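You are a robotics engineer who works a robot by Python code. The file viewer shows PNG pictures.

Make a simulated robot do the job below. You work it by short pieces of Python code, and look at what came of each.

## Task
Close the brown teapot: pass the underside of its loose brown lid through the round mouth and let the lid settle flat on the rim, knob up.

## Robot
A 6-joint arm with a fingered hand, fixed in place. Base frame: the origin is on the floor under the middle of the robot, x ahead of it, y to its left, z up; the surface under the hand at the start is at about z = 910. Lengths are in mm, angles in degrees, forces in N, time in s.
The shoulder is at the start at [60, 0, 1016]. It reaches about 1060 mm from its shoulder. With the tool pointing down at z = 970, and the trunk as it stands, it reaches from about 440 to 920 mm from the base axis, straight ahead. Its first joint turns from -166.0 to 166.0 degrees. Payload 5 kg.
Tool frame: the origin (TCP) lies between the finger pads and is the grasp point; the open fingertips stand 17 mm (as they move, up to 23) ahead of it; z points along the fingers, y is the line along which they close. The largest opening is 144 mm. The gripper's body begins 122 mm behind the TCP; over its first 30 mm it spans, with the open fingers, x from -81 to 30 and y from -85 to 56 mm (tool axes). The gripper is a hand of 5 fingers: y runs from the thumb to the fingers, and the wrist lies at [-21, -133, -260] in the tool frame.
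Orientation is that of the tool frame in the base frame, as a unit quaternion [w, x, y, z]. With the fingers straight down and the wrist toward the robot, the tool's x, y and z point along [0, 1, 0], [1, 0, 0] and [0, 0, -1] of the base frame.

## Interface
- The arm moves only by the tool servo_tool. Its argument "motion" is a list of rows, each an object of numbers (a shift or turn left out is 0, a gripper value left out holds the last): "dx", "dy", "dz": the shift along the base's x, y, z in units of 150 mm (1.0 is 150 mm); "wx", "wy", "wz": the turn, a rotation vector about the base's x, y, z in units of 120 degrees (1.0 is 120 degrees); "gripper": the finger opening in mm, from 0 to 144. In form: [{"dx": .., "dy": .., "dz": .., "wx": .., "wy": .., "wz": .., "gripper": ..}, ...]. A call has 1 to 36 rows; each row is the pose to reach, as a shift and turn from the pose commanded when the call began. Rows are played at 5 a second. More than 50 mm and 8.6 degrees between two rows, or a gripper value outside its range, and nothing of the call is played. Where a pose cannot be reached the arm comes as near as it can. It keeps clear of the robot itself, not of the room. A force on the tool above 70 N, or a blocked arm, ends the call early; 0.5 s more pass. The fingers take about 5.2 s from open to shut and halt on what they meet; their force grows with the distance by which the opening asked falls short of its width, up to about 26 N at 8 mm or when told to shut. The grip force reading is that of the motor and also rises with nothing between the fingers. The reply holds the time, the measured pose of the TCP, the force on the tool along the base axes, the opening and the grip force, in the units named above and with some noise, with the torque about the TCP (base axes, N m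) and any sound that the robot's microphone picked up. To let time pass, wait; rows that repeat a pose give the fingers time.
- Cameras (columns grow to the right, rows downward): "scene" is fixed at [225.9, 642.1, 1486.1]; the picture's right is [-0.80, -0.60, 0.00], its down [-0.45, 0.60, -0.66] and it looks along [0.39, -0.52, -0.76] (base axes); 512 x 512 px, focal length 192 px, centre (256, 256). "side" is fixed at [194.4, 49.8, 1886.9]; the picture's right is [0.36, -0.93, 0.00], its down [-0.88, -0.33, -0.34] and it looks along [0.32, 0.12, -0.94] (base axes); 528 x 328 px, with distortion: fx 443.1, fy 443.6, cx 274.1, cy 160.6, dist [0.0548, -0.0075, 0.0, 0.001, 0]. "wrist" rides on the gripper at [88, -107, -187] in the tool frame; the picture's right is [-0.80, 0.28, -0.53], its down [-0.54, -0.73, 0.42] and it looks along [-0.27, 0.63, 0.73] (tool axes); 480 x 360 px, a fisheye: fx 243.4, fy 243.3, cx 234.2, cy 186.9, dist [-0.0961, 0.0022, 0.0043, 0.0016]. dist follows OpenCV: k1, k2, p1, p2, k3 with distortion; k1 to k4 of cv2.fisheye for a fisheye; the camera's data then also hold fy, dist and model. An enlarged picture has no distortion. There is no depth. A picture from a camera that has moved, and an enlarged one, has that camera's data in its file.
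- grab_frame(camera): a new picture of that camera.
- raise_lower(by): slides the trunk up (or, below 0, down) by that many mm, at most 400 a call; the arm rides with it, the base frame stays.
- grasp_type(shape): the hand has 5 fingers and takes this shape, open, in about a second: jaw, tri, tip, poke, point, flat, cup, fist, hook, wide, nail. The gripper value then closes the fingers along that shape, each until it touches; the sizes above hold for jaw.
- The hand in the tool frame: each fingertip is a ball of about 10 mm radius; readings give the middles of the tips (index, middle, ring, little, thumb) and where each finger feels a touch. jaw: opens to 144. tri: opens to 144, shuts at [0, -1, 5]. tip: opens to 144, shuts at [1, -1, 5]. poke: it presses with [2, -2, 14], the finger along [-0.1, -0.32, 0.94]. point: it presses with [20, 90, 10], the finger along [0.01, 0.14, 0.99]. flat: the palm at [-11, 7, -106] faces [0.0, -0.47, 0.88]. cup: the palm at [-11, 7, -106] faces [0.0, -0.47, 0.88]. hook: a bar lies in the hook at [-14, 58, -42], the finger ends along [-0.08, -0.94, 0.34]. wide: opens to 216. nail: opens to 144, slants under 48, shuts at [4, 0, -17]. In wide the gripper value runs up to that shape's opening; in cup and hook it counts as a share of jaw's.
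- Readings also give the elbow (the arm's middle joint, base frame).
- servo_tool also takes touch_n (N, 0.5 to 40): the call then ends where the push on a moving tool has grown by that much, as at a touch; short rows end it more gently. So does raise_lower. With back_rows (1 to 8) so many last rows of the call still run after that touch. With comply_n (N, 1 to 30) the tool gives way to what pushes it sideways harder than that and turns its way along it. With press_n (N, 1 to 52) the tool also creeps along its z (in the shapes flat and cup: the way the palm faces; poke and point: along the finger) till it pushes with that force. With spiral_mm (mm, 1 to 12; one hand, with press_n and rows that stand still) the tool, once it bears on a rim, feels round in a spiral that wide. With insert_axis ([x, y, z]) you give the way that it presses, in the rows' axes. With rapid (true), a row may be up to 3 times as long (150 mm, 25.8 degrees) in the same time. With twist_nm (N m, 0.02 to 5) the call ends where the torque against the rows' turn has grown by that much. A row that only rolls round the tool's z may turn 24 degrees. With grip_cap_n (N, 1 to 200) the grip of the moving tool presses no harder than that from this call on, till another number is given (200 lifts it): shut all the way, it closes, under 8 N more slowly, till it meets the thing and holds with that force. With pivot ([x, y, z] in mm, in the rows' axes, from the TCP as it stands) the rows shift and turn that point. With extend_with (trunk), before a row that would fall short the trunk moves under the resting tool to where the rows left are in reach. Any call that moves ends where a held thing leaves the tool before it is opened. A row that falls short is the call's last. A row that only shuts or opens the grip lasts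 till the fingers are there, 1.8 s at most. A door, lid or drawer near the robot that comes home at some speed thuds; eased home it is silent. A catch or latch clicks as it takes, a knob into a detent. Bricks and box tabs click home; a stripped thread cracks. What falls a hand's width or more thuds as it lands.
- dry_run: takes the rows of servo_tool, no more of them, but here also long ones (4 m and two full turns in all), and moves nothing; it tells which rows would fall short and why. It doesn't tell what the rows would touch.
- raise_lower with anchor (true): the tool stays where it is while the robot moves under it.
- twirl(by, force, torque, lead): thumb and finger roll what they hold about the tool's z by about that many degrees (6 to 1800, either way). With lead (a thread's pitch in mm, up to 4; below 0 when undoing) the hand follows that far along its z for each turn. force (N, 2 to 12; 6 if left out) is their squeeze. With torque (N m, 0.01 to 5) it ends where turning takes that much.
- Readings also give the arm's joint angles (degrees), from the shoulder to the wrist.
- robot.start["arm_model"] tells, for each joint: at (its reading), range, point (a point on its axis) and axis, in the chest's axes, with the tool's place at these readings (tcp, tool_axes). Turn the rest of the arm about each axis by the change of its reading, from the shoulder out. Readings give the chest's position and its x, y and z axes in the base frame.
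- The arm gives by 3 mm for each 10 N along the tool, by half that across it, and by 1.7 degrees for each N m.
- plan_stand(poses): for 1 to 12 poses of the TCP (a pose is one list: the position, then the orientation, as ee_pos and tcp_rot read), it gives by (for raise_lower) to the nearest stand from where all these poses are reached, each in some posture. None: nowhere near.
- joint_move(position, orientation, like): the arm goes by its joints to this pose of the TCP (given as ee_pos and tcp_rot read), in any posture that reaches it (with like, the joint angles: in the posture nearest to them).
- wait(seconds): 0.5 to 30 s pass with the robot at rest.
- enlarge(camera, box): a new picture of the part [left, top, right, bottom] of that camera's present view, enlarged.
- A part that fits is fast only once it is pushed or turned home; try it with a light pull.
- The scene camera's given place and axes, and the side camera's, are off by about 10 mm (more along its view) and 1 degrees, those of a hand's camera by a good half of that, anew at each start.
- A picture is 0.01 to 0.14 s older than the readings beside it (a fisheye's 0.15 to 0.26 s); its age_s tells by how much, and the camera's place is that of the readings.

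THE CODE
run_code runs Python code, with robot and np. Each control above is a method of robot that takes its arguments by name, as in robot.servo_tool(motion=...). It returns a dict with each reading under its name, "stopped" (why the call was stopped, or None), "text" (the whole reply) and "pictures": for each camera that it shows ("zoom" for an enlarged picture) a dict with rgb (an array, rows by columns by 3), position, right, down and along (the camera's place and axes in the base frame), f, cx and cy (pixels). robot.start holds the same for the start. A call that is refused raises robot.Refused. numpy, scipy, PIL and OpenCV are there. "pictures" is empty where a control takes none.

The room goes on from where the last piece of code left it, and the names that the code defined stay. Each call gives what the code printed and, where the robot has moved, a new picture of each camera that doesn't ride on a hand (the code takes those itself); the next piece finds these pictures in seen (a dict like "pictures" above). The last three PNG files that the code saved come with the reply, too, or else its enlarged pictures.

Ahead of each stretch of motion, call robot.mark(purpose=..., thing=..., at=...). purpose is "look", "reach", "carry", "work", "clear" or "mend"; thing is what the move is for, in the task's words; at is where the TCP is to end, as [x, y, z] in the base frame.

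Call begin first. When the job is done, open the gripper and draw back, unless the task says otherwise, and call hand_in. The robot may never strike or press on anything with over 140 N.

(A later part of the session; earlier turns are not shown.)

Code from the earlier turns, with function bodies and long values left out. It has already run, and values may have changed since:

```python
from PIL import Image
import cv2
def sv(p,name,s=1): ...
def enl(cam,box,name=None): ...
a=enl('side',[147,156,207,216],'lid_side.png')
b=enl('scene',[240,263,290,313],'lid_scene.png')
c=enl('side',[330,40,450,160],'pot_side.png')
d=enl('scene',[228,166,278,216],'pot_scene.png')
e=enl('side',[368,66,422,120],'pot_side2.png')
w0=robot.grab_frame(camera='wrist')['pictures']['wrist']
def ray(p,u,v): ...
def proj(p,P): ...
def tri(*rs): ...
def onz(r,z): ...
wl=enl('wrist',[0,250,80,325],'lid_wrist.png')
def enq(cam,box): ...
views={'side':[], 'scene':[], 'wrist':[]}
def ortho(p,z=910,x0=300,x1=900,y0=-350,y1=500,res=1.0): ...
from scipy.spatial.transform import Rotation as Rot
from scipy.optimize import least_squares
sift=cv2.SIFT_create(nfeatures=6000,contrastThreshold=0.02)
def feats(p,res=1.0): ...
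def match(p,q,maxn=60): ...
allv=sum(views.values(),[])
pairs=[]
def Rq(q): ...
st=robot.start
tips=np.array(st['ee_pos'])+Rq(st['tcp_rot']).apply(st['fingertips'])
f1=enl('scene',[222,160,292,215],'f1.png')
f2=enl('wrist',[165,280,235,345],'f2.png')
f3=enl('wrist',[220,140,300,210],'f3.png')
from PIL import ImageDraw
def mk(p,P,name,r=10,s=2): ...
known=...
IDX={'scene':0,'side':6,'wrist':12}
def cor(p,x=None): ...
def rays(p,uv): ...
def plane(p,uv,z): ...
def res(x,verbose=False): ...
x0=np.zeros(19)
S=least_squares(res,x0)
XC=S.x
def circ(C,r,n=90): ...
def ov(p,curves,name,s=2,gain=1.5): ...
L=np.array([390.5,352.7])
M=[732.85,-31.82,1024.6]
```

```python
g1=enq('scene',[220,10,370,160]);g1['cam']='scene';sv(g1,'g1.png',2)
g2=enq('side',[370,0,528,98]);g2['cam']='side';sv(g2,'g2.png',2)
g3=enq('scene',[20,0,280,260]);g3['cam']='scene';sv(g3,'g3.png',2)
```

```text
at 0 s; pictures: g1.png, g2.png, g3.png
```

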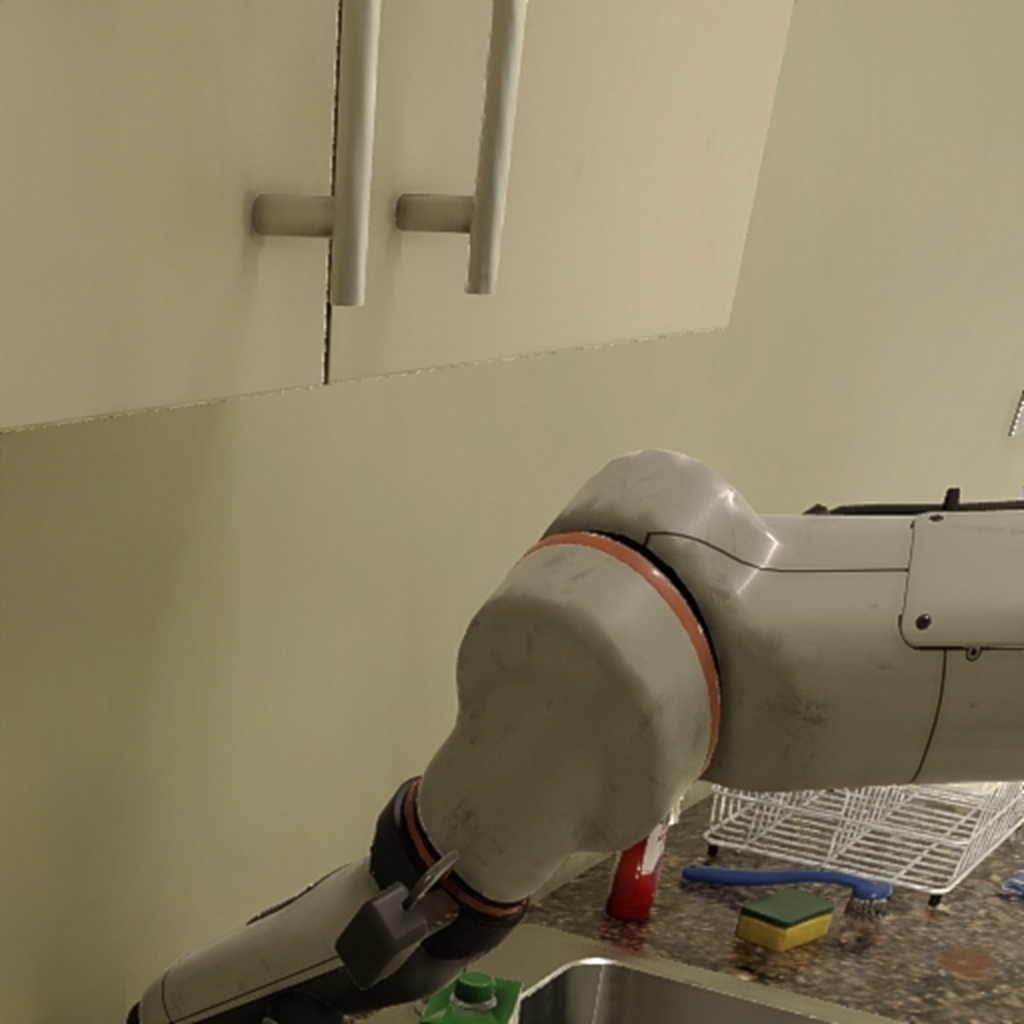

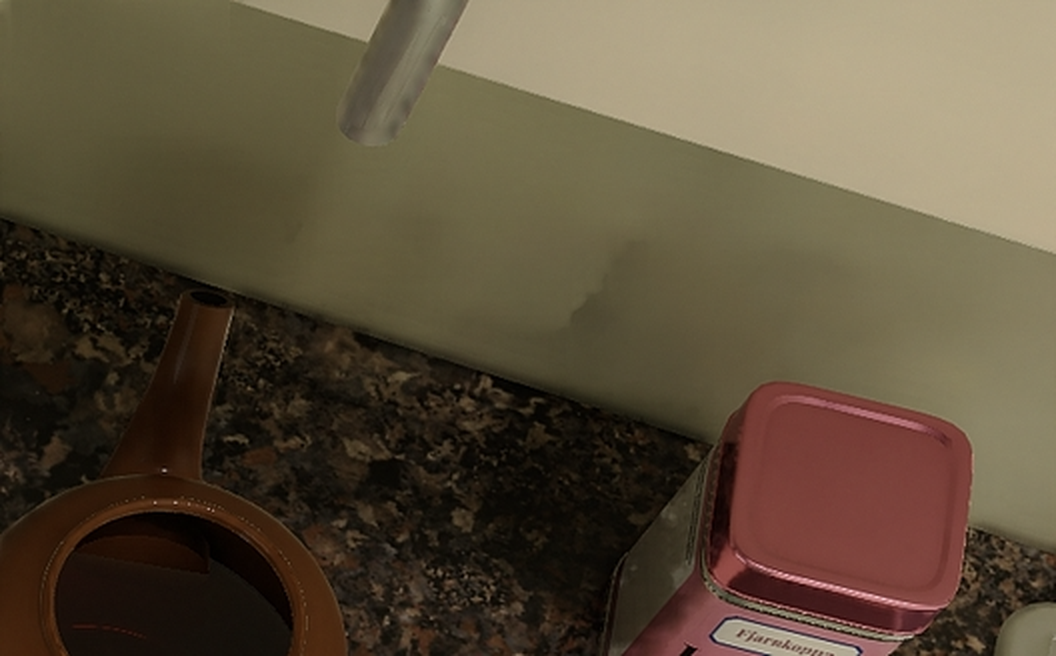

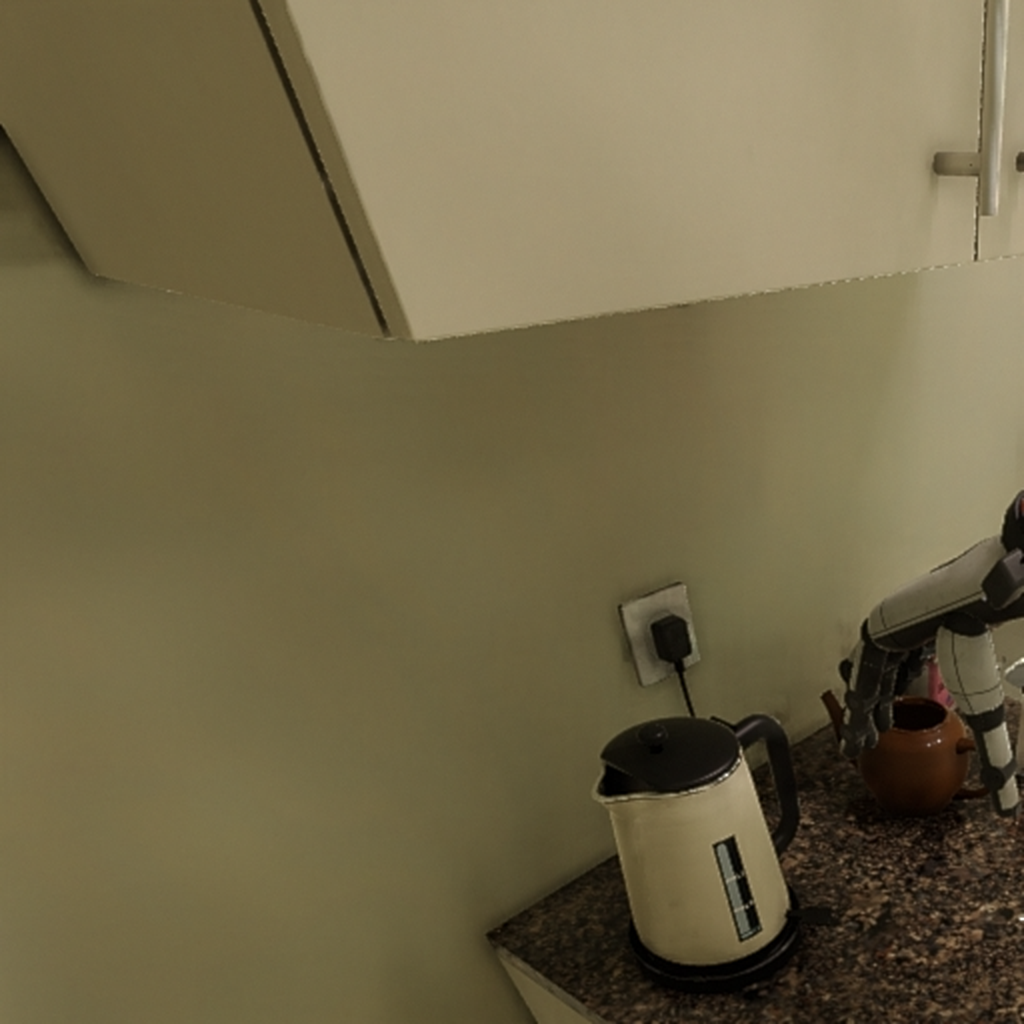

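```python
print('handle bottom R',tri(ray(cor(g1),480/2,292/2),ray(cor(g2),370/2,128/2)))
def xz(r1,r2):
    (o1,d1),(o2,d2)=r1,r2
    t=np.linalg.solve(np.array([[d1[0],-d2[0]],[d1[2],-d2[2]]]),[o2[0]-o1[0],o2[2]-o1[2]]);return o1+t[0]*d1,o2+t[1]*d2
print('cab edge',xz(ray(cor(g1),326/2,384/2),ray(cor(g2),440/2,65/2)),xz(ray(cor(g1),728/2,328/2),ray(cor(g2),1050/2,252/2)))
o,dd=ray(cor(g1),650/2,450/2)
for y in (140,100,60): print('wrist top',o+dd*(y-o[1])/dd[1])
print('spout',tri(ray(cor(d),35/2,205/2),ray(cor(g2),208/2,298/2)))
sd0=dict(st['pictures']['side']);sd0['cam']='side';sc0=dict(st['pictures']['scene']);sc0['cam']='scene'
print('milk cap',tri(ray(cor(f1),988/2,15/2),ray(cor(sd0),486,138)))
print('kettle knob',tri(ray(cor(g3),652/2,733/2),ray(cor(w0),386/2,100/2)))
print('kettle handle',tri(ray(cor(g3),770/2,724/2),ray(cor(w0),497/2,235/2)))
AM=st['arm_model']
def fk(qq,chest=np.array([0.8,0.2,1015.0])):
    T=np.eye(4);pts=[];axs=[]
    for i in range(7):
        p=np.array(AM['point'][i]);ax=np.array(AM['axis'][i])
        pts.append(T[:3,:3]@p+T[:3,3]+chest);axs.append(T[:3,:3]@ax)
        R=Rot.from_rotvec(ax*np.radians(qq[i]-AM['at'][i])).as_matrix()
        A=np.eye(4);A[:3,:3]=R;A[:3,3]=p-R@p;T=T@A
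    return T[:3,:3]@np.array(AM['tcp'])+T[:3,3]+chest,Rot.from_matrix(T[:3,:3]@np.array(AM['tool_axes']).T),np.array(pts),np.array(axs)
R0=Rot.from_matrix(np.array([[0,1,0],[1,0,0],[0,0,-1]]).T)
def Ry(yaw): return Rot.from_euler('z',yaw,degrees=True)*R0
def ik(P,R,q0=AM['at']):
    def f(qq):
        p,r,_,_=fk(qq);return np.r_[p-P,np.degrees((r*R.inv()).as_rotvec())*5,qq[2]]
    s=least_squares(f,q0);return s.x,s.cost
for P,yaws in (([390.5,352.7,950],(0,15,30,42)),([733,-32,1062],(-10,0,15)),([733,-32,1085],(0,))):
    for yw in yaws:
        qq,cst=ik(P,Ry(yw));_,_,pts,axs=fk(qq);print(P,yw,qq,'wrist',pts[5],'ax',axs[5],'elbow',pts[3])
```

```text
handle bottom R (array([ 579.39,    2.92, 1446.39]), [np.float64(0.8991713255301506), np.float64(0.8991713255301351)])
cab edge (array([ 617.99,   50.12, 1422.17]), array([ 617.99,   -8.72, 1422.17])) (array([ 618.77, -346.4 , 1421.9 ]), array([ 618.77, -124.26, 1421.9 ]))
wrist top [ 439.07  140.   1423.3 ]
wrist top [ 456.55  100.   1418.93]
wrist top [ 474.03   60.   1414.56]
spout (array([ 854.7 ,   -9.55, 1023.94]), [np.float64(0.5879708666236049), np.float64(0.5879708666235847)])
milk cap (array([ 646.96, -207.47, 1116.29]), [np.float64(1.4338849130452809), np.float64(1.4338849130452476)])
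kettle knob (array([ 742.31,  314.01, 1151.3 ]), [np.float64(0.777641584329231), np.float64(0.7776415843290055)])
kettle handle (array([ 730.11,  198.04, 1117.07]), [np.float64(2.849850021875085), np.float64(2.8498500218752243)])
[390.5, 352.7, 950] 0 [-59.33  -5.21   0.   123.68 -58.35  57.77  69.15] wrist [ 257.19  331.43 1210.22] ax [-0.35  0.31 -0.89] elbow [  63.5     5.08 1371.1 ]
[390.5, 352.7, 950] 15 [-55.24  -8.94  -0.   127.36 -50.34  44.64  54.62] wrist [ 267.25  297.63 1210.22] ax [-0.38  0.42 -0.82] elbow [  50.71  -14.2  1370.77]
[390.5, 352.7, 950] 30 [-49.95 -11.04   0.   129.33 -33.75  33.39  30.07] wrist [ 285.72  267.57 1210.22] ax [-0.41  0.63 -0.66] elbow [  41.14  -23.25 1369.92]
[390.5, 352.7, 950] 42 [-45.32 -11.25  -0.   129.53 -12.09  28.83  -0.35] wrist [ 305.71  247.61 1210.21] ax [-0.35  0.85 -0.4 ] elbow [  38.46  -22.58 1369.81]
[733, -32, 1062] -10 [  3.09  14.66  -0.    84.35 -19.62  51.71  -3.83] wrist [ 597.98  -29.89 1322.2 ] ax [ 0.49  0.79 -0.36] elbow [ 187.18   -7.66 1347.65]
[733, -32, 1062] 0 [  5.56  15.24  -0.    83.59  -8.91  51.77 -21.49] wrist [ 599.65  -53.38 1322.19] ax [ 0.55  0.81 -0.21] elbow [ 190.11  -13.46 1346.34]
[733, -32, 1062] 15 [  8.93  17.68   0.    80.34   3.54  57.25 -47.4 ] wrist [ 609.7   -87.18 1322.17] ax [ 0.63  0.78 -0.02] elbow [ 202.91  -23.24 1340.48]
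[733, -32, 1085] 0 [  5.56  15.12  -0.    80.55 -10.27  55.52 -22.25] wrist [ 599.65  -53.38 1345.19] ax [ 0.56  0.8  -0.2 ] elbow [ 189.41  -13.39 1346.61]
at 0 s; pictures: none, as the robot has not moved
```

```python
def show(r):
    for k in ('stopped','t','ee_pos','tcp_rot','wrist_force','moment','width','gripper_force','fingertips','joint angles'): print(k,r.get(k))
CMD={'P':np.array(st['ee_pos'],float),'R':R0}
def rows(poses):
    out=[]
    for P,R,g in poses:
        dp=(np.array(P)-CMD['P'])/150;w=np.degrees((R*CMD['R'].inv()).as_rotvec())/120
        r=dict(dx=float(dp[0]),dy=float(dp[1]),dz=float(dp[2]),wx=float(w[0]),wy=float(w[1]),wz=float(w[2]))
        if g is not None: r['gripper']=float(g)
        out.append(r)
    return out
def go(poses,**kw):
    r=robot.servo_tool(motion=rows(poses),**kw)
    if r['stopped']: CMD['P']=np.array(r['ee_pos'],float);CMD['R']=Rq(r['tcp_rot'])
    else: CMD['P']=np.array(poses[-1][0],float);CMD['R']=poses[-1][1]
    print(r['text']);return r
def bez(C,s):
    C=[np.array(c_,float) for c_ in C]
    while len(C)>1: C=[(1-s)*u+s*v for u,v in zip(C[:-1],C[1:])]
    return C[0]
def ease(n): 
    t=np.arange(1,n+1)/n;return t*t*(3-2*t)
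robot.mark(purpose='reach',thing='brown lid',at=[390.5,352.7,949])
r=robot.grasp_type(shape='tri');print(r['text'])
P0=CMD['P'].copy();H=np.array([390.5,352.7,980])
path=[(bez([P0,[480,260,1100],[390.5,352.7,1050],H],s),Ry(30*min(1,s/0.9)),48) for s in ease(18)]
print(robot.dry_run(motion=rows(path))['text'])
```

```text
t: 0.9
ee_pos: [568.5, 165.6, 1111.7]
tcp_rot: [0.001, 0.707, 0.707, -0.001]
wrist_force: [-0.7, 1.0, 0.6]
moment: [0.03, 0.03, 0.0]
width: 143.3
gripper_force: 0.1
shape: tri
fingertips: [[12.2, 81.1, 5.0], [-13.2, 82.6, 5.2], [-36.2, -9.4, -75.6], [-52.0, -13.3, -80.3], [0.2, -83.2, 3.1]]
joint angles: [-21.0, -8.0, 0.0, 103.3, -32.1, 59.3, 11.6]
elbow: [51.9, -7.7, 1368.9]
trunk travel left (down, up): [-425.0, 165.0]
chest position: [0.7, 0.1, 1015.0]
chest axes: [[1.0, 0.0, -0.0005], [0.0, 1.0, -0.0007], [0.0005, 0.0007, 1.0]]
every row is in reach
fingertips at the last pose, as now bent (base frame): [[455.0, 402.0, 976.0], [468.0, 381.0, 975.0], [400.0, 315.0, 1055.0], [405.0, 300.0, 1060.0], [319.0, 310.0, 977.0]]
at 1 s; pictures: scene, side
```

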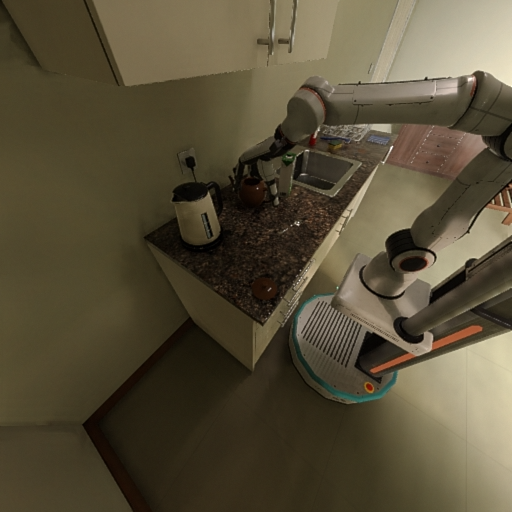

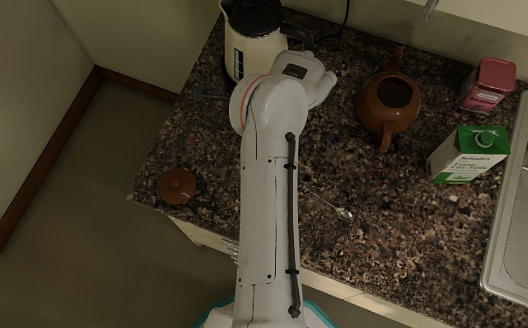

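```python
H=np.array([390.5,352.7,980])-Ry(30).apply([-0.3,1.7,0])
path=[(bez([P0,[480,260,1100],[H[0],H[1],1050],H],s),Ry(30*min(1,s/0.9)),42) for s in ease(18)]
r1=go(path)
def tipsof(r): return np.array(r['ee_pos'])+Rq(r['tcp_rot']).apply(r['fingertips'])
def look(cam,P,half):
    base={'scene':sc0,'side':sd0}.get(cam)
    if base is None:
        base=robot.grab_frame(camera='wrist')['pictures']['wrist'];base['cam']='wrist'
    u,v=proj(cor(base),P)[0]
    p=enq(cam,[int(u-half),int(v-half),int(u+half),int(v+half)]);p['cam']=cam;return p
t1=tipsof(r1);print(t1)
h1=look('scene',[390.5,352.7,955],24);h2=look('wrist',[390.5,352.7,950],65)
K=np.array([390.6,352.6,945.9])
mk(cor(h1),np.vstack([t1[[0,1,4]],K]),'h1.png');mk(cor(h2),np.vstack([t1[[0,1,4]],K]),'h2.png')
h3=look('scene',M,18);ov(h3,[circ(M,39,60),circ(M,43,60)],'h3.png')
```

```text
t: 5.0
ee_pos: [389.2, 348.8, 979.0]
tcp_rot: [-0.002, 0.5, 0.866, 0.0]
wrist_force: [1.0, 0.2, 0.7]
moment: [0.05, -0.02, 0.01]
width: 42.2
gripper_force: 0.1
shape: tri
fingertips: [[12.2, 30.9, 6.4], [-12.5, 31.6, 4.8], [-34.9, -10.6, -77.9], [-51.9, -11.4, -86.8], [0.4, -31.4, 3.9]]
joint angles: [-49.6, -13.5, 0.0, 127.1, -31.4, 38.3, 24.4]
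elbow: [29.4, -34.8, 1367.6]
joints allow a turn about the tool's z of: [210.0, -10.0]
trunk travel left (down, up): [-425.0, 165.0]
chest position: [0.4, 0.4, 1015.0]
chest axes: [[1.0, 0.0, -0.0002], [0.0, 1.0, -0.001], [0.0002, 0.001, 1.0]]
[[ 409.84  374.83  972.58]
 [ 422.8   353.78  974.09]
 [ 397.74  313.12 1056.8 ]
 [ 405.58  297.98 1065.64]
 [ 361.79  333.45  975.16]]
at 5 s; pictures: scene, side, h1.png, h2.png, h3.png
```

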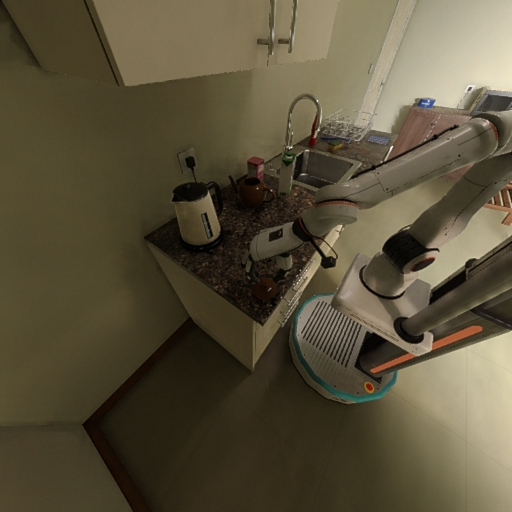

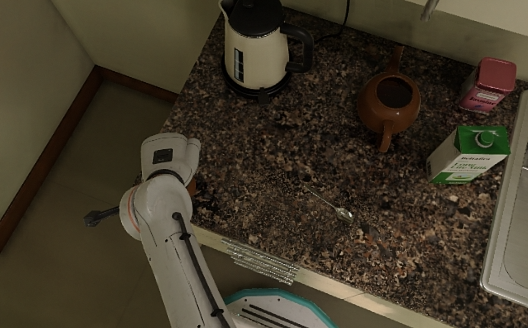

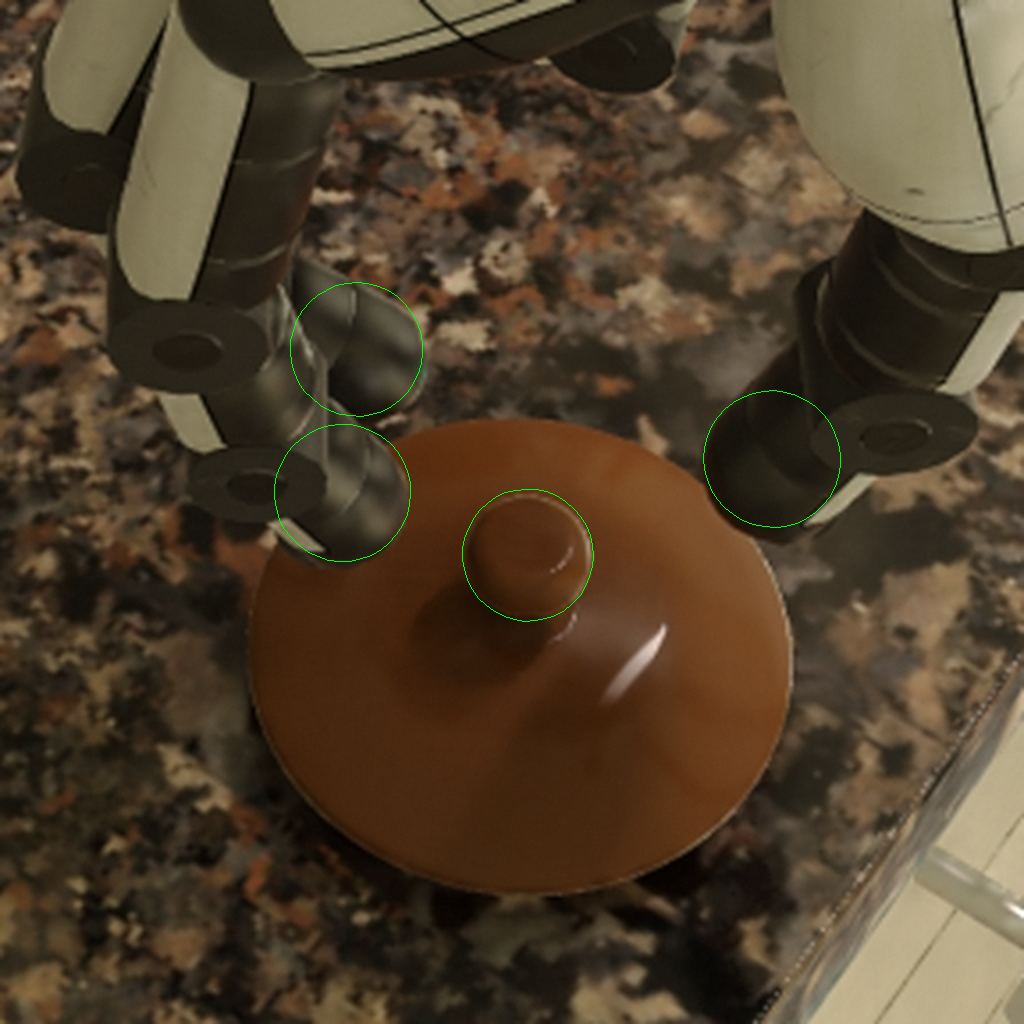

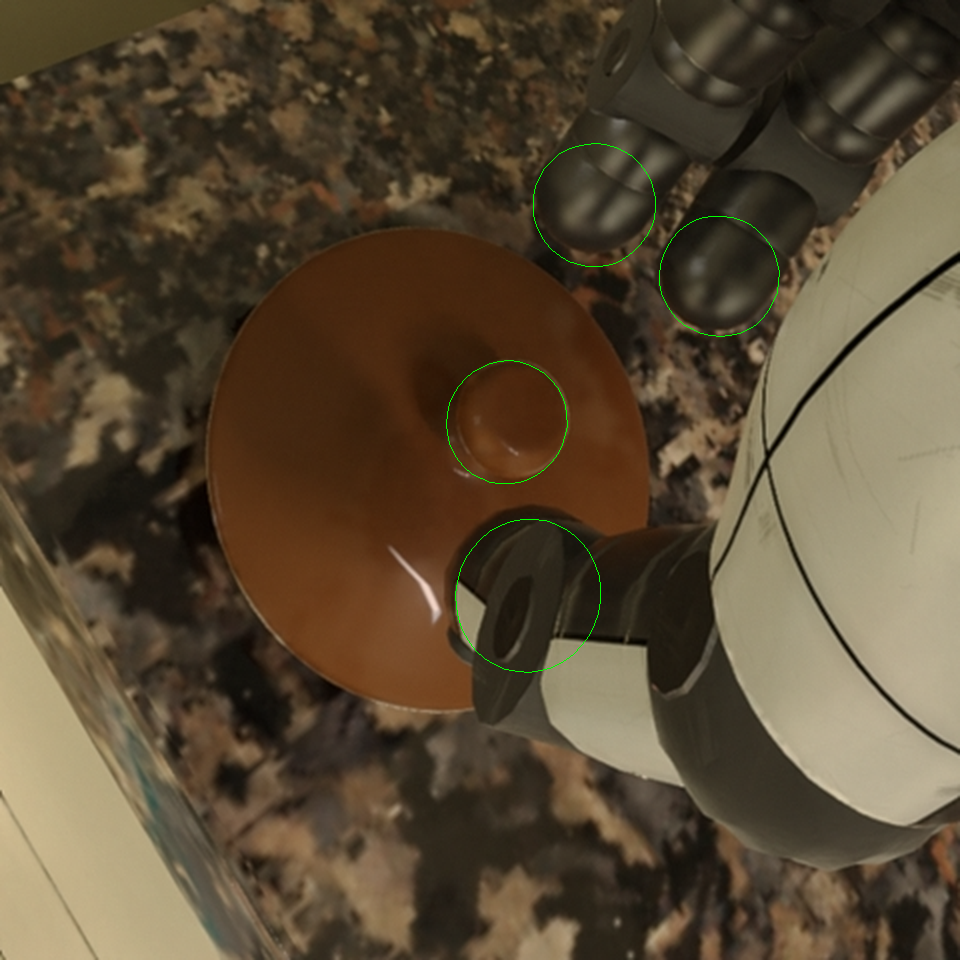

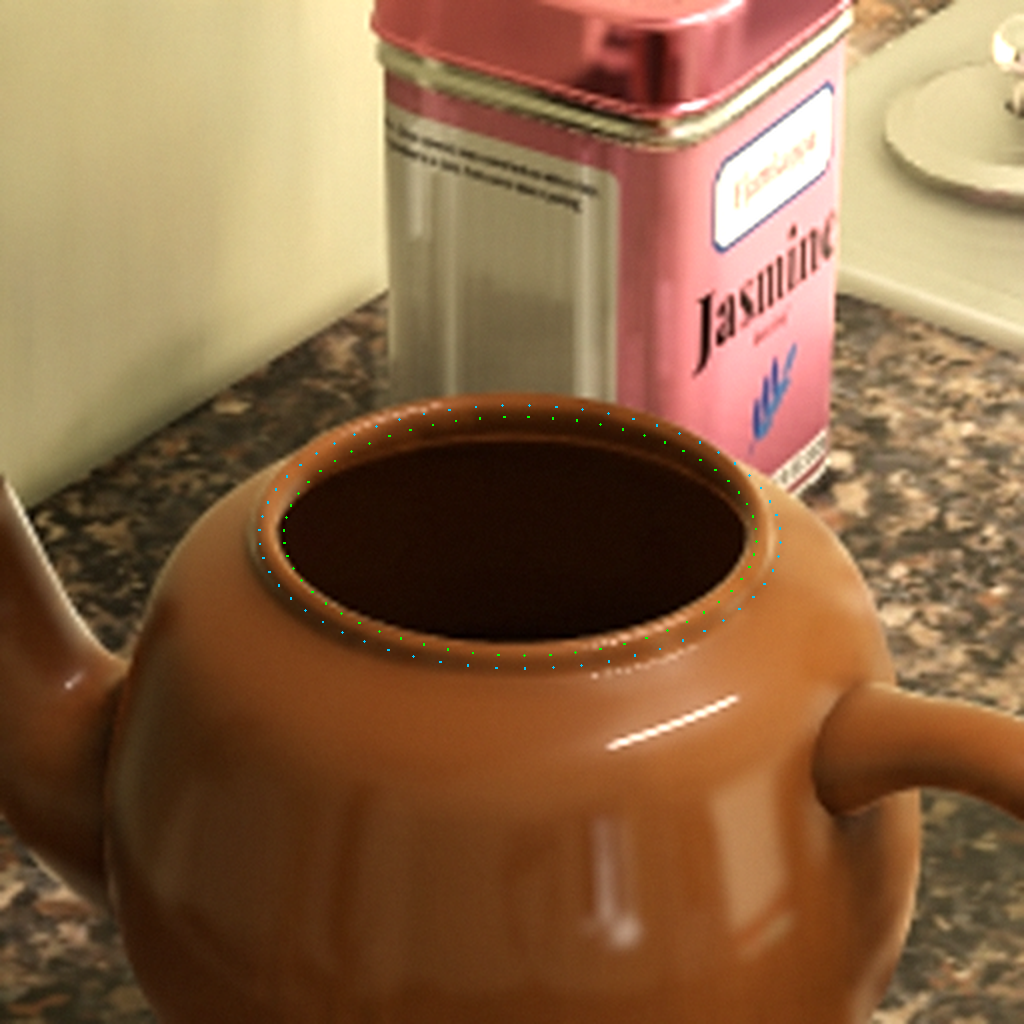

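```python
print(CMD['P'])
for i in range(3):
    g=robot.grab_frame(camera='wrist');print(g['text'][:300]);print(g['pictures']['wrist']['position'])
print(h2['position'], np.array(r1['ee_pos'])+Rq(r1['tcp_rot']).apply([88,-107,-187]))
print(w0['position'], np.array(st['ee_pos'])+Rq(st['tcp_rot']).apply([88,-107,-187]))
print(fk(r1['joint angles'],np.array(r1['chest position']))[0], fk(st['joint angles'])[0])
nv=[]
for box in ([90,130,270,310],[130,60,310,200],[110,240,300,360]):
    p=enq('wrist',box);p['cam']='wrist';feats(p);nv.append(p)
for p in nv:
    for q in allv:
        m=match(p,q,40)
        if m: pairs.append(m);print(q['cam'],m[4],end='; ')
known+= [(h1,t1[0],(343/2,497/2),1.0),(h1,t1[1],(362/2,350/2),1.0),(h1,t1[4],(775/2,466/2),1.0),
         (h2,t1[0],(592/2,198/2),1.0),(h2,t1[1],(718/2,270/2),1.0),(h2,t1[4],(524/2,585/2),1.5)]
S=least_squares(res,XC);X2=S.x;print(X2);res(X2,True)
print('knob',tri(ray(cor(a,X2),249.5,144),ray(cor(b,X2),254,215),ray(cor(h2,X2),512/2,420/2)))
```

```text
[388.88 352.11 980.  ]
taken
[ 254.7  371.  1166.5]
taken
[ 254.7  371.  1166.5]
taken
[ 254.7  371.  1166.5]
[ 254.7  371.  1166.5] [ 253.18  371.14 1166.52]
[ 462.   251.4 1297.4] [ 461.44  253.76 1297.92]
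[388.94 349.16 979.87] [ 568.76  164.24 1111.56]
side 281; scene 293; scene 49; scene 50; wrist 61; wrist 196; side 129; scene 138; scene 50; wrist 60; side 199; scene 493; scene 392; wrist 231; wrist 15; wrist 426; [  2.77  10.25   2.73  -0.24   0.99   0.04  -1.42  -3.25   4.29  -0.27
   0.46  -0.24   5.04   1.18   1.49  -0.02   0.12  -0.34 911.56]
plane rms 0.1712345453759414
scene 0.8073838171855133
scene 0.41296713979918187
scene 0.9373632040902627
scene 0.7484497295500152
wrist 1.62033871077622
wrist 0.6486022377043094
wrist 0.25350442431938397
wrist 0.31681767843359987
scene 0.6071878453966085
scene 0.8083247554383268
scene 0.4236286986103468
wrist 1.1315713822595361
wrist 0.8999147086800022
wrist 1.546862660745645
knob (array([391.23, 352.48, 946.59]), [np.float64(0.21103939799002108), np.float64(0.1649776657268475), np.float64(0.3063412930705984)])
at 5 s; pictures: 037_zoom.png, 038_zoom.png, 039_zoom.png
```

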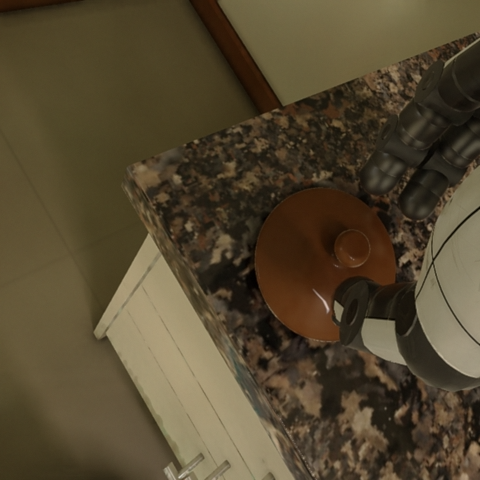

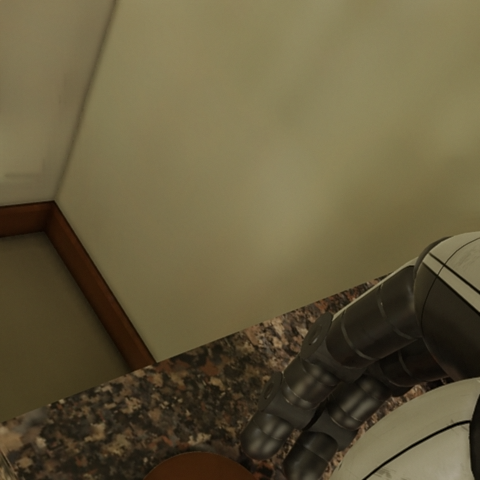

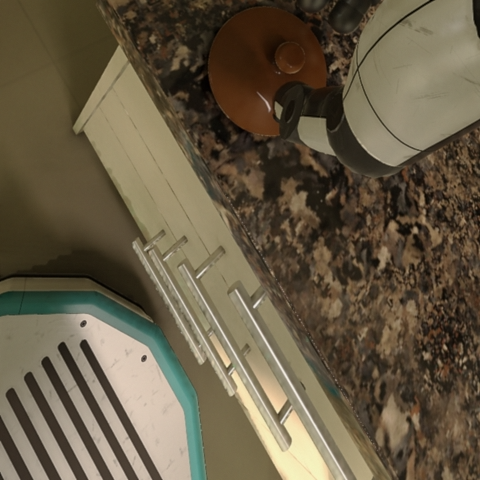

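```python
XC=X2
T_=[tri(ray(cor(h1),u/2,v/2),ray(cor(h2),u2/2,v2/2)) for (u,v,u2,v2) in ((343,497,592,198),(362,350,718,270),(775,466,524,585),(528,552,512,420))]
for t in T_: print(t)
T3=np.array([t[0] for t in T_]);mid=((T3[0]+T3[1])/2+T3[2])/2
print('mid',mid,'knob rel (tool)',Ry(30).inv().apply(T3[3]-mid))
mid2=((t1[0]+t1[1])/2+t1[4])/2
print('mid read',mid2,Ry(30).inv().apply(T3[3]-mid2))
k1=look('wrist',[391,352.5,940],22);k2=look('scene',[391,352.5,940],10)
Kc=[391.2,352.5]
cs=[circ([*Kc,946.6],9.5,30),circ([*Kc,934],7,24)]
ov(k1,cs,'k1.png',gain=2);ov(k2,cs,'k2.png',gain=2)
```

```text
(array([409.7 , 375.7 , 973.48]), [np.float64(0.47882917314057666), np.float64(0.47882917314057877)])
(array([421.83, 354.49, 976.08]), [np.float64(0.5471694861653253), np.float64(0.5471694861653106)])
(array([361.16, 335.09, 976.64]), [np.float64(0.355126765821372), np.float64(0.355126765821386)])
(array([391.45, 352.26, 946.41]), [np.float64(0.440428701958501), np.float64(0.4404287019585488)])
mid [388.46 350.09 975.71] knob rel (tool) [ 0.38  3.67 29.3 ]
mid read [389.06 348.88 974.25] [ 1.73  3.76 27.84]
at 5 s; pictures: k1.png, k2.png
```

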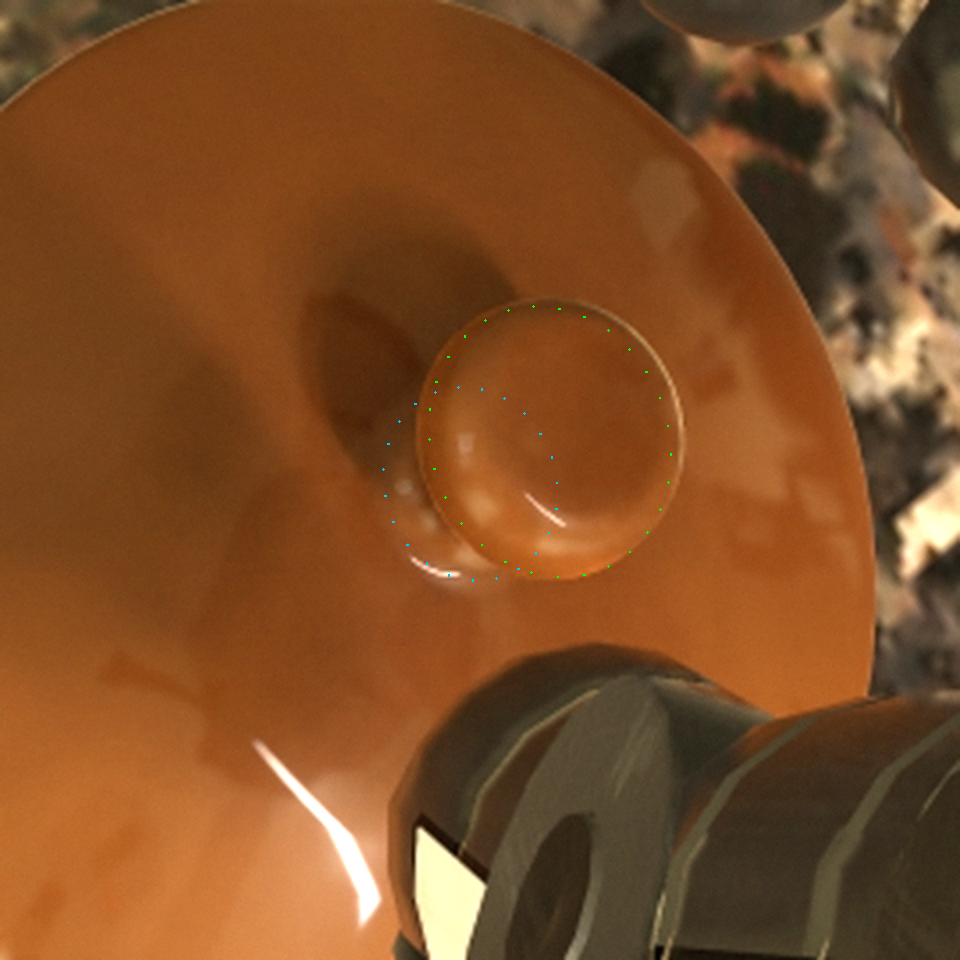

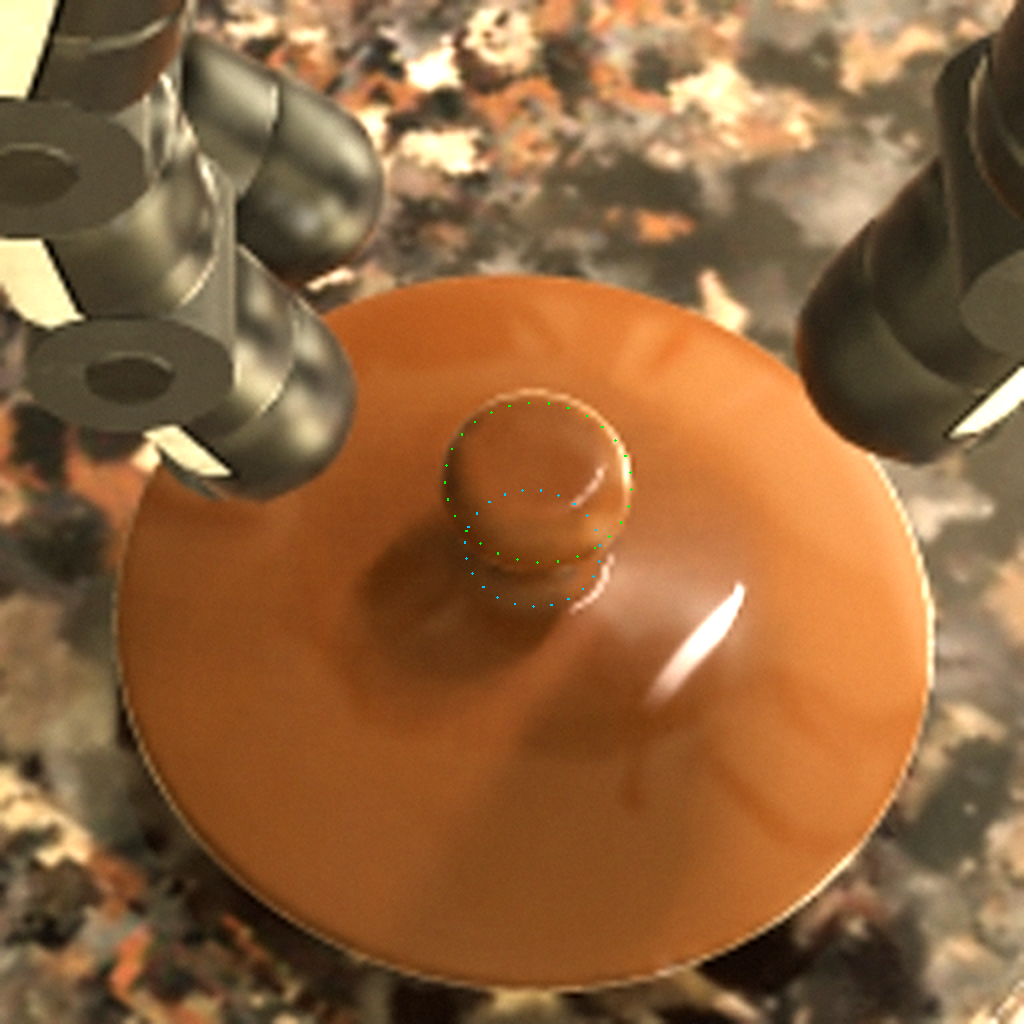

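```python
Pa=CMD['P'].copy()
G=Pa+Ry(30).apply([1.0,1.5,30.3])
robot.mark(purpose='reach',thing='brown lid',at=[float(x) for x in G])
path=[(Pa+(G-Pa)*s,Ry(30),32) for s in ease(7)]
r2=go(path,touch_n=4)
if not r2['stopped']:
    r3=go([(G,Ry(30),0)]*2,grip_cap_n=10)
    t3=tipsof(r3);print(t3)
k1=look('wrist',[391,352.5,935],55);k2=look('scene',[391,352.5,935],18)
cs=[circ([*Kc,946.6],9.5,30),circ([*Kc,919.3],42.7,60)]
ov(k1,cs,'k1.png',gain=2);ov(k2,cs,'k2.png',gain=2)
```

```text
t: 7.5
ee_pos: [391.1, 353.1, 950.9]
tcp_rot: [-0.002, 0.5, 0.866, 0.0]
wrist_force: [0.4, 0.2, 0.6]
moment: [0.02, -0.01, -0.02]
width: 30.8
gripper_force: 0.0
shape: tri
fingertips: [[13.5, 25.9, 5.6], [-11.9, 26.0, 5.3], [-34.9, -10.6, -77.9], [-51.5, -11.9, -88.0], [0.2, -27.0, 5.3]]
joint angles: [-49.7, -11.4, 0.0, 129.4, -33.2, 33.5, 29.3]
elbow: [41.0, -27.4, 1369.5]
joints allow a turn about the tool's z of: [210.0, 0.0]
trunk travel left (down, up): [-425.0, 165.0]
chest position: [0.4, 0.5, 1015.0]
chest axes: [[1.0, 0.0, -0.0002], [0.0, 1.0, -0.001], [0.0002, 0.001, 1.0]]
t: 9.4
ee_pos: [391.1, 352.6, 950.8]
tcp_rot: [-0.002, 0.5, 0.866, 0.0]
wrist_force: [-1.3, -0.4, 0.2]
mean force: [0.04, -0.07, 0.14]
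moment: [0.01, 0.0, 0.04]
width: 10.0
gripper_force: 10.6
shape: tri
fingertips: [[13.3, 15.1, 6.3], [-12.2, 15.5, 5.0], [-35.8, -9.1, -89.0], [-51.3, -8.8, -97.1], [0.0, -14.4, 3.7]]
touch: [[5.4, 10.5, 5.6], [-6.2, 10.1, 5.2], -, -, [-0.6, -7.6, 3.7]]
joint angles: [-49.7, -11.5, 0.0, 129.5, -33.1, 33.5, 29.3]
elbow: [36.6, -22.7, 1369.6]
joints allow a turn about the tool's z of: [210.0, 0.0]
trunk travel left (down, up): [-425.0, 165.0]
chest position: [0.4, 0.5, 1015.0]
chest axes: [[1.0, 0.0, -0.0002], [0.0, 1.0, -0.0011], [0.0002, 0.0011, 1.0]]
[[ 397.51  371.68  944.52]
 [ 410.61  349.79  945.73]
 [ 401.43  316.87 1039.69]
 [ 409.46  303.58 1047.74]
 [ 378.62  345.41  947.13]]
at 9 s; pictures: scene, side, k1.png, k2.png
```

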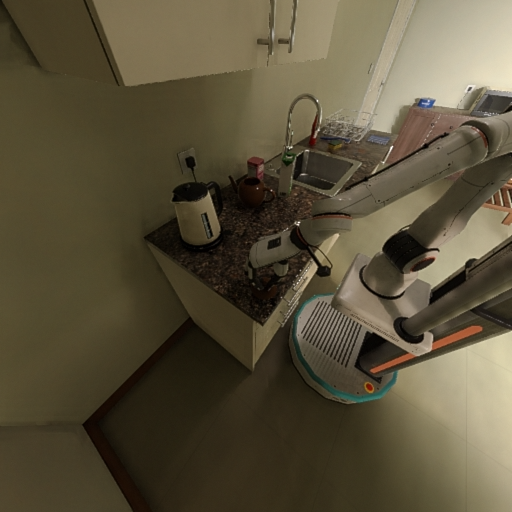

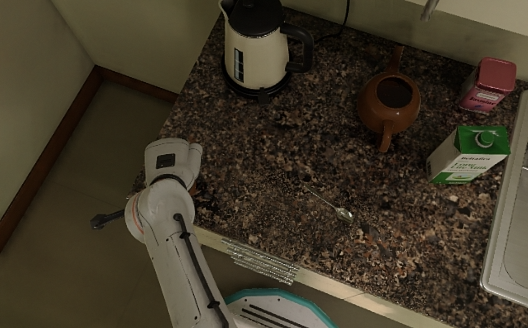

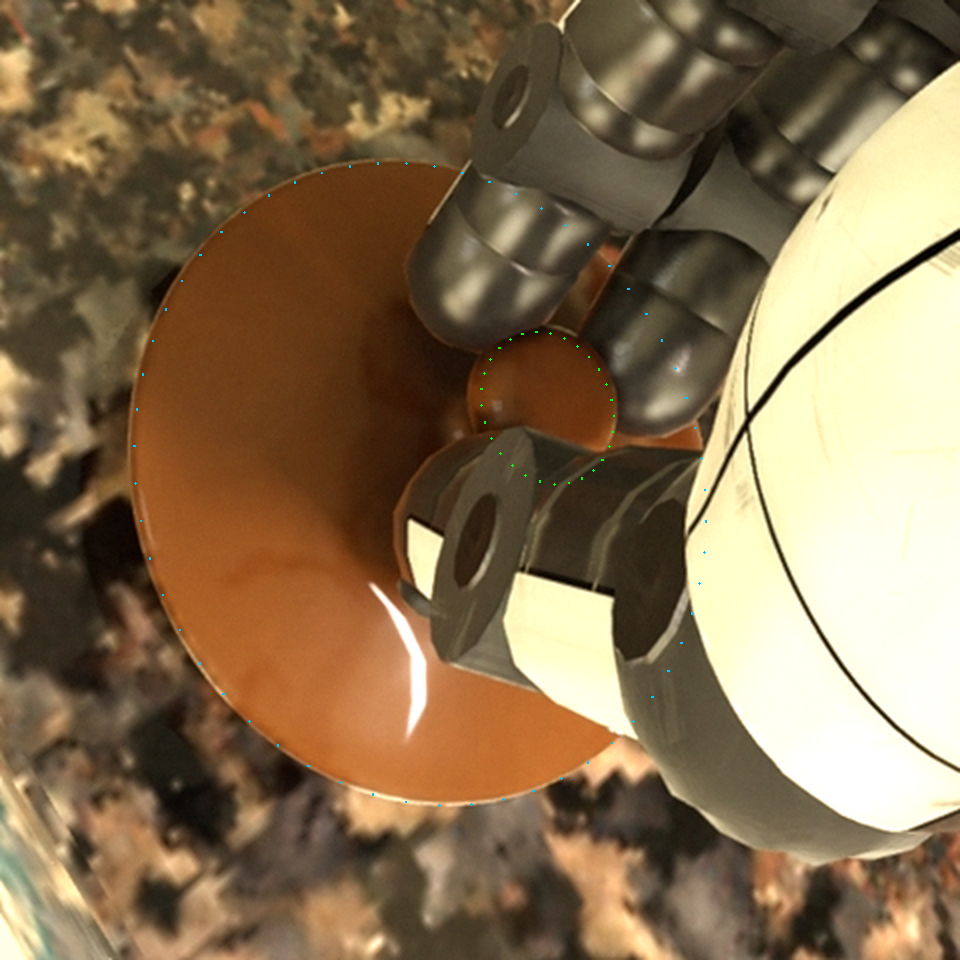

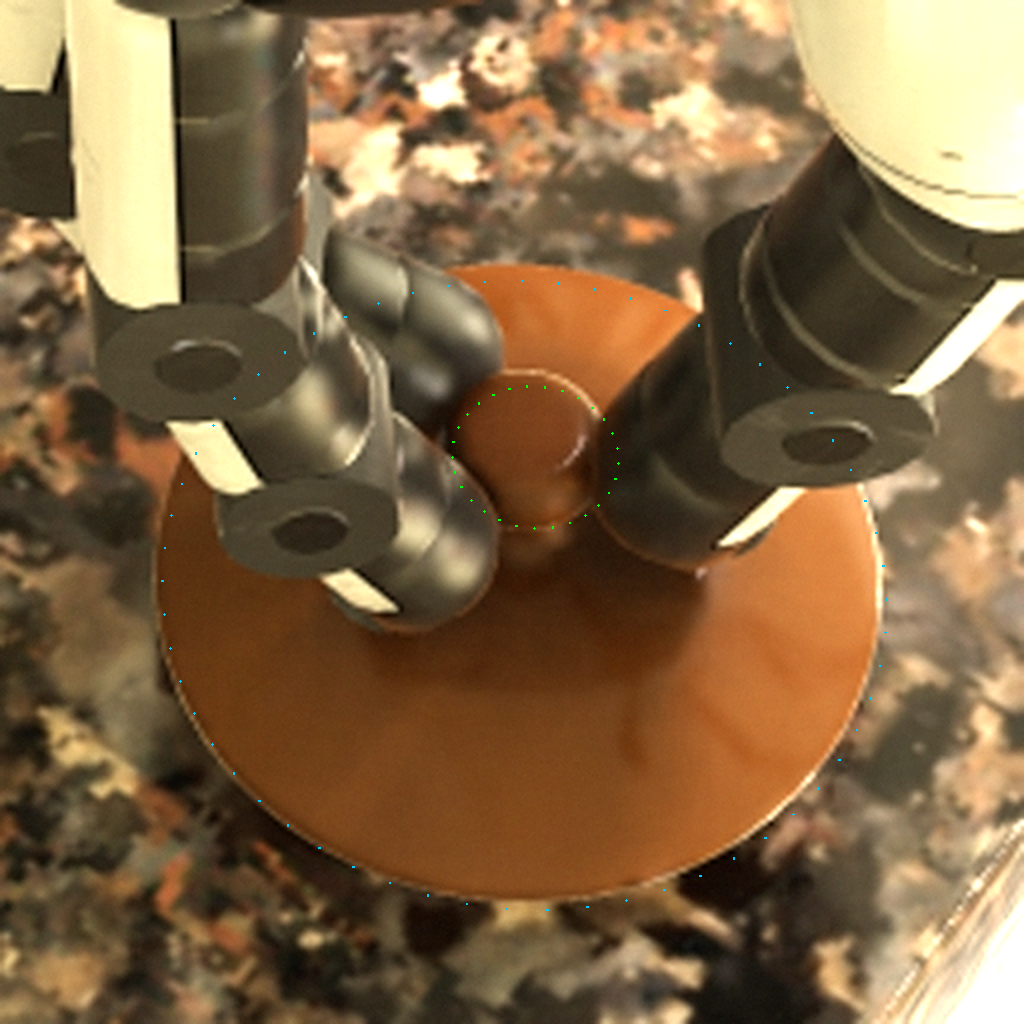

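```python
def ext(p,C,r):
    uv=proj(cor(p),circ(C,r,360))*2;return np.array([(uv[:,0].min()+uv[:,0].max())/2,(uv[:,1].min()+uv[:,1].max())/2])
s_=least_squares(lambda C:np.r_[ext(h3,C,41)-[513.5,529.5],ext(e,C,41)-[520,322]],M);print('mouth',s_.x,s_.fun);M2=s_.x
robot.mark(purpose='carry',thing='brown lid',at=[float(M2[0]-2),float(M2[1]),1062.0])
U=G+[0,0,25]
r4=go([(G+(U-G)*s,Ry(30),None) for s in (0.15,0.42,0.72,1)])
Kc=np.array([391.6,352.5])
k1=look('wrist',[391,352.5,960],55);k2=look('scene',[391,352.5,960],18)
cs=[circ([*Kc,946.6+25],9.5,30),circ([*Kc,920+25],42.7,60)]
ov(k1,cs,'k1.png',gain=2);ov(k2,cs,'k2.png',gain=2)
```

```text
mouth [ 732.16  -30.5  1026.59] [ 0.57  0.35  0.01 -0.74]
t: 10.7
ee_pos: [390.4, 353.2, 974.7]
tcp_rot: [-0.002, 0.5, 0.866, 0.0]
wrist_force: [0.3, -0.2, -1.1]
moment: [0.01, -0.01, -0.01]
width: 9.2
gripper_force: 9.7
shape: tri
fingertips: [[11.0, 9.4, 3.6], [-12.1, 11.6, 4.5], [-36.2, -6.0, -93.5], [-52.9, -7.6, -100.7], [0.7, -6.0, 0.7]]
touch: [-, [-6.2, 7.1, 14.0], -, -, [-0.5, -2.2, 8.7]]
joint angles: [-49.7, -13.0, 0.0, 127.3, -31.7, 37.5, 25.3]
elbow: [32.0, -30.3, 1369.8]
joints allow a turn about the tool's z of: [210.0, 0.0]
trunk travel left (down, up): [-425.0, 165.0]
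chest position: [0.4, 0.5, 1015.0]
chest axes: [[1.0, 0.0, -0.0002], [0.0, 1.0, -0.001], [0.0002, 0.001, 1.0]]
at 11 s; pictures: scene, side, k1.png, k2.png
```

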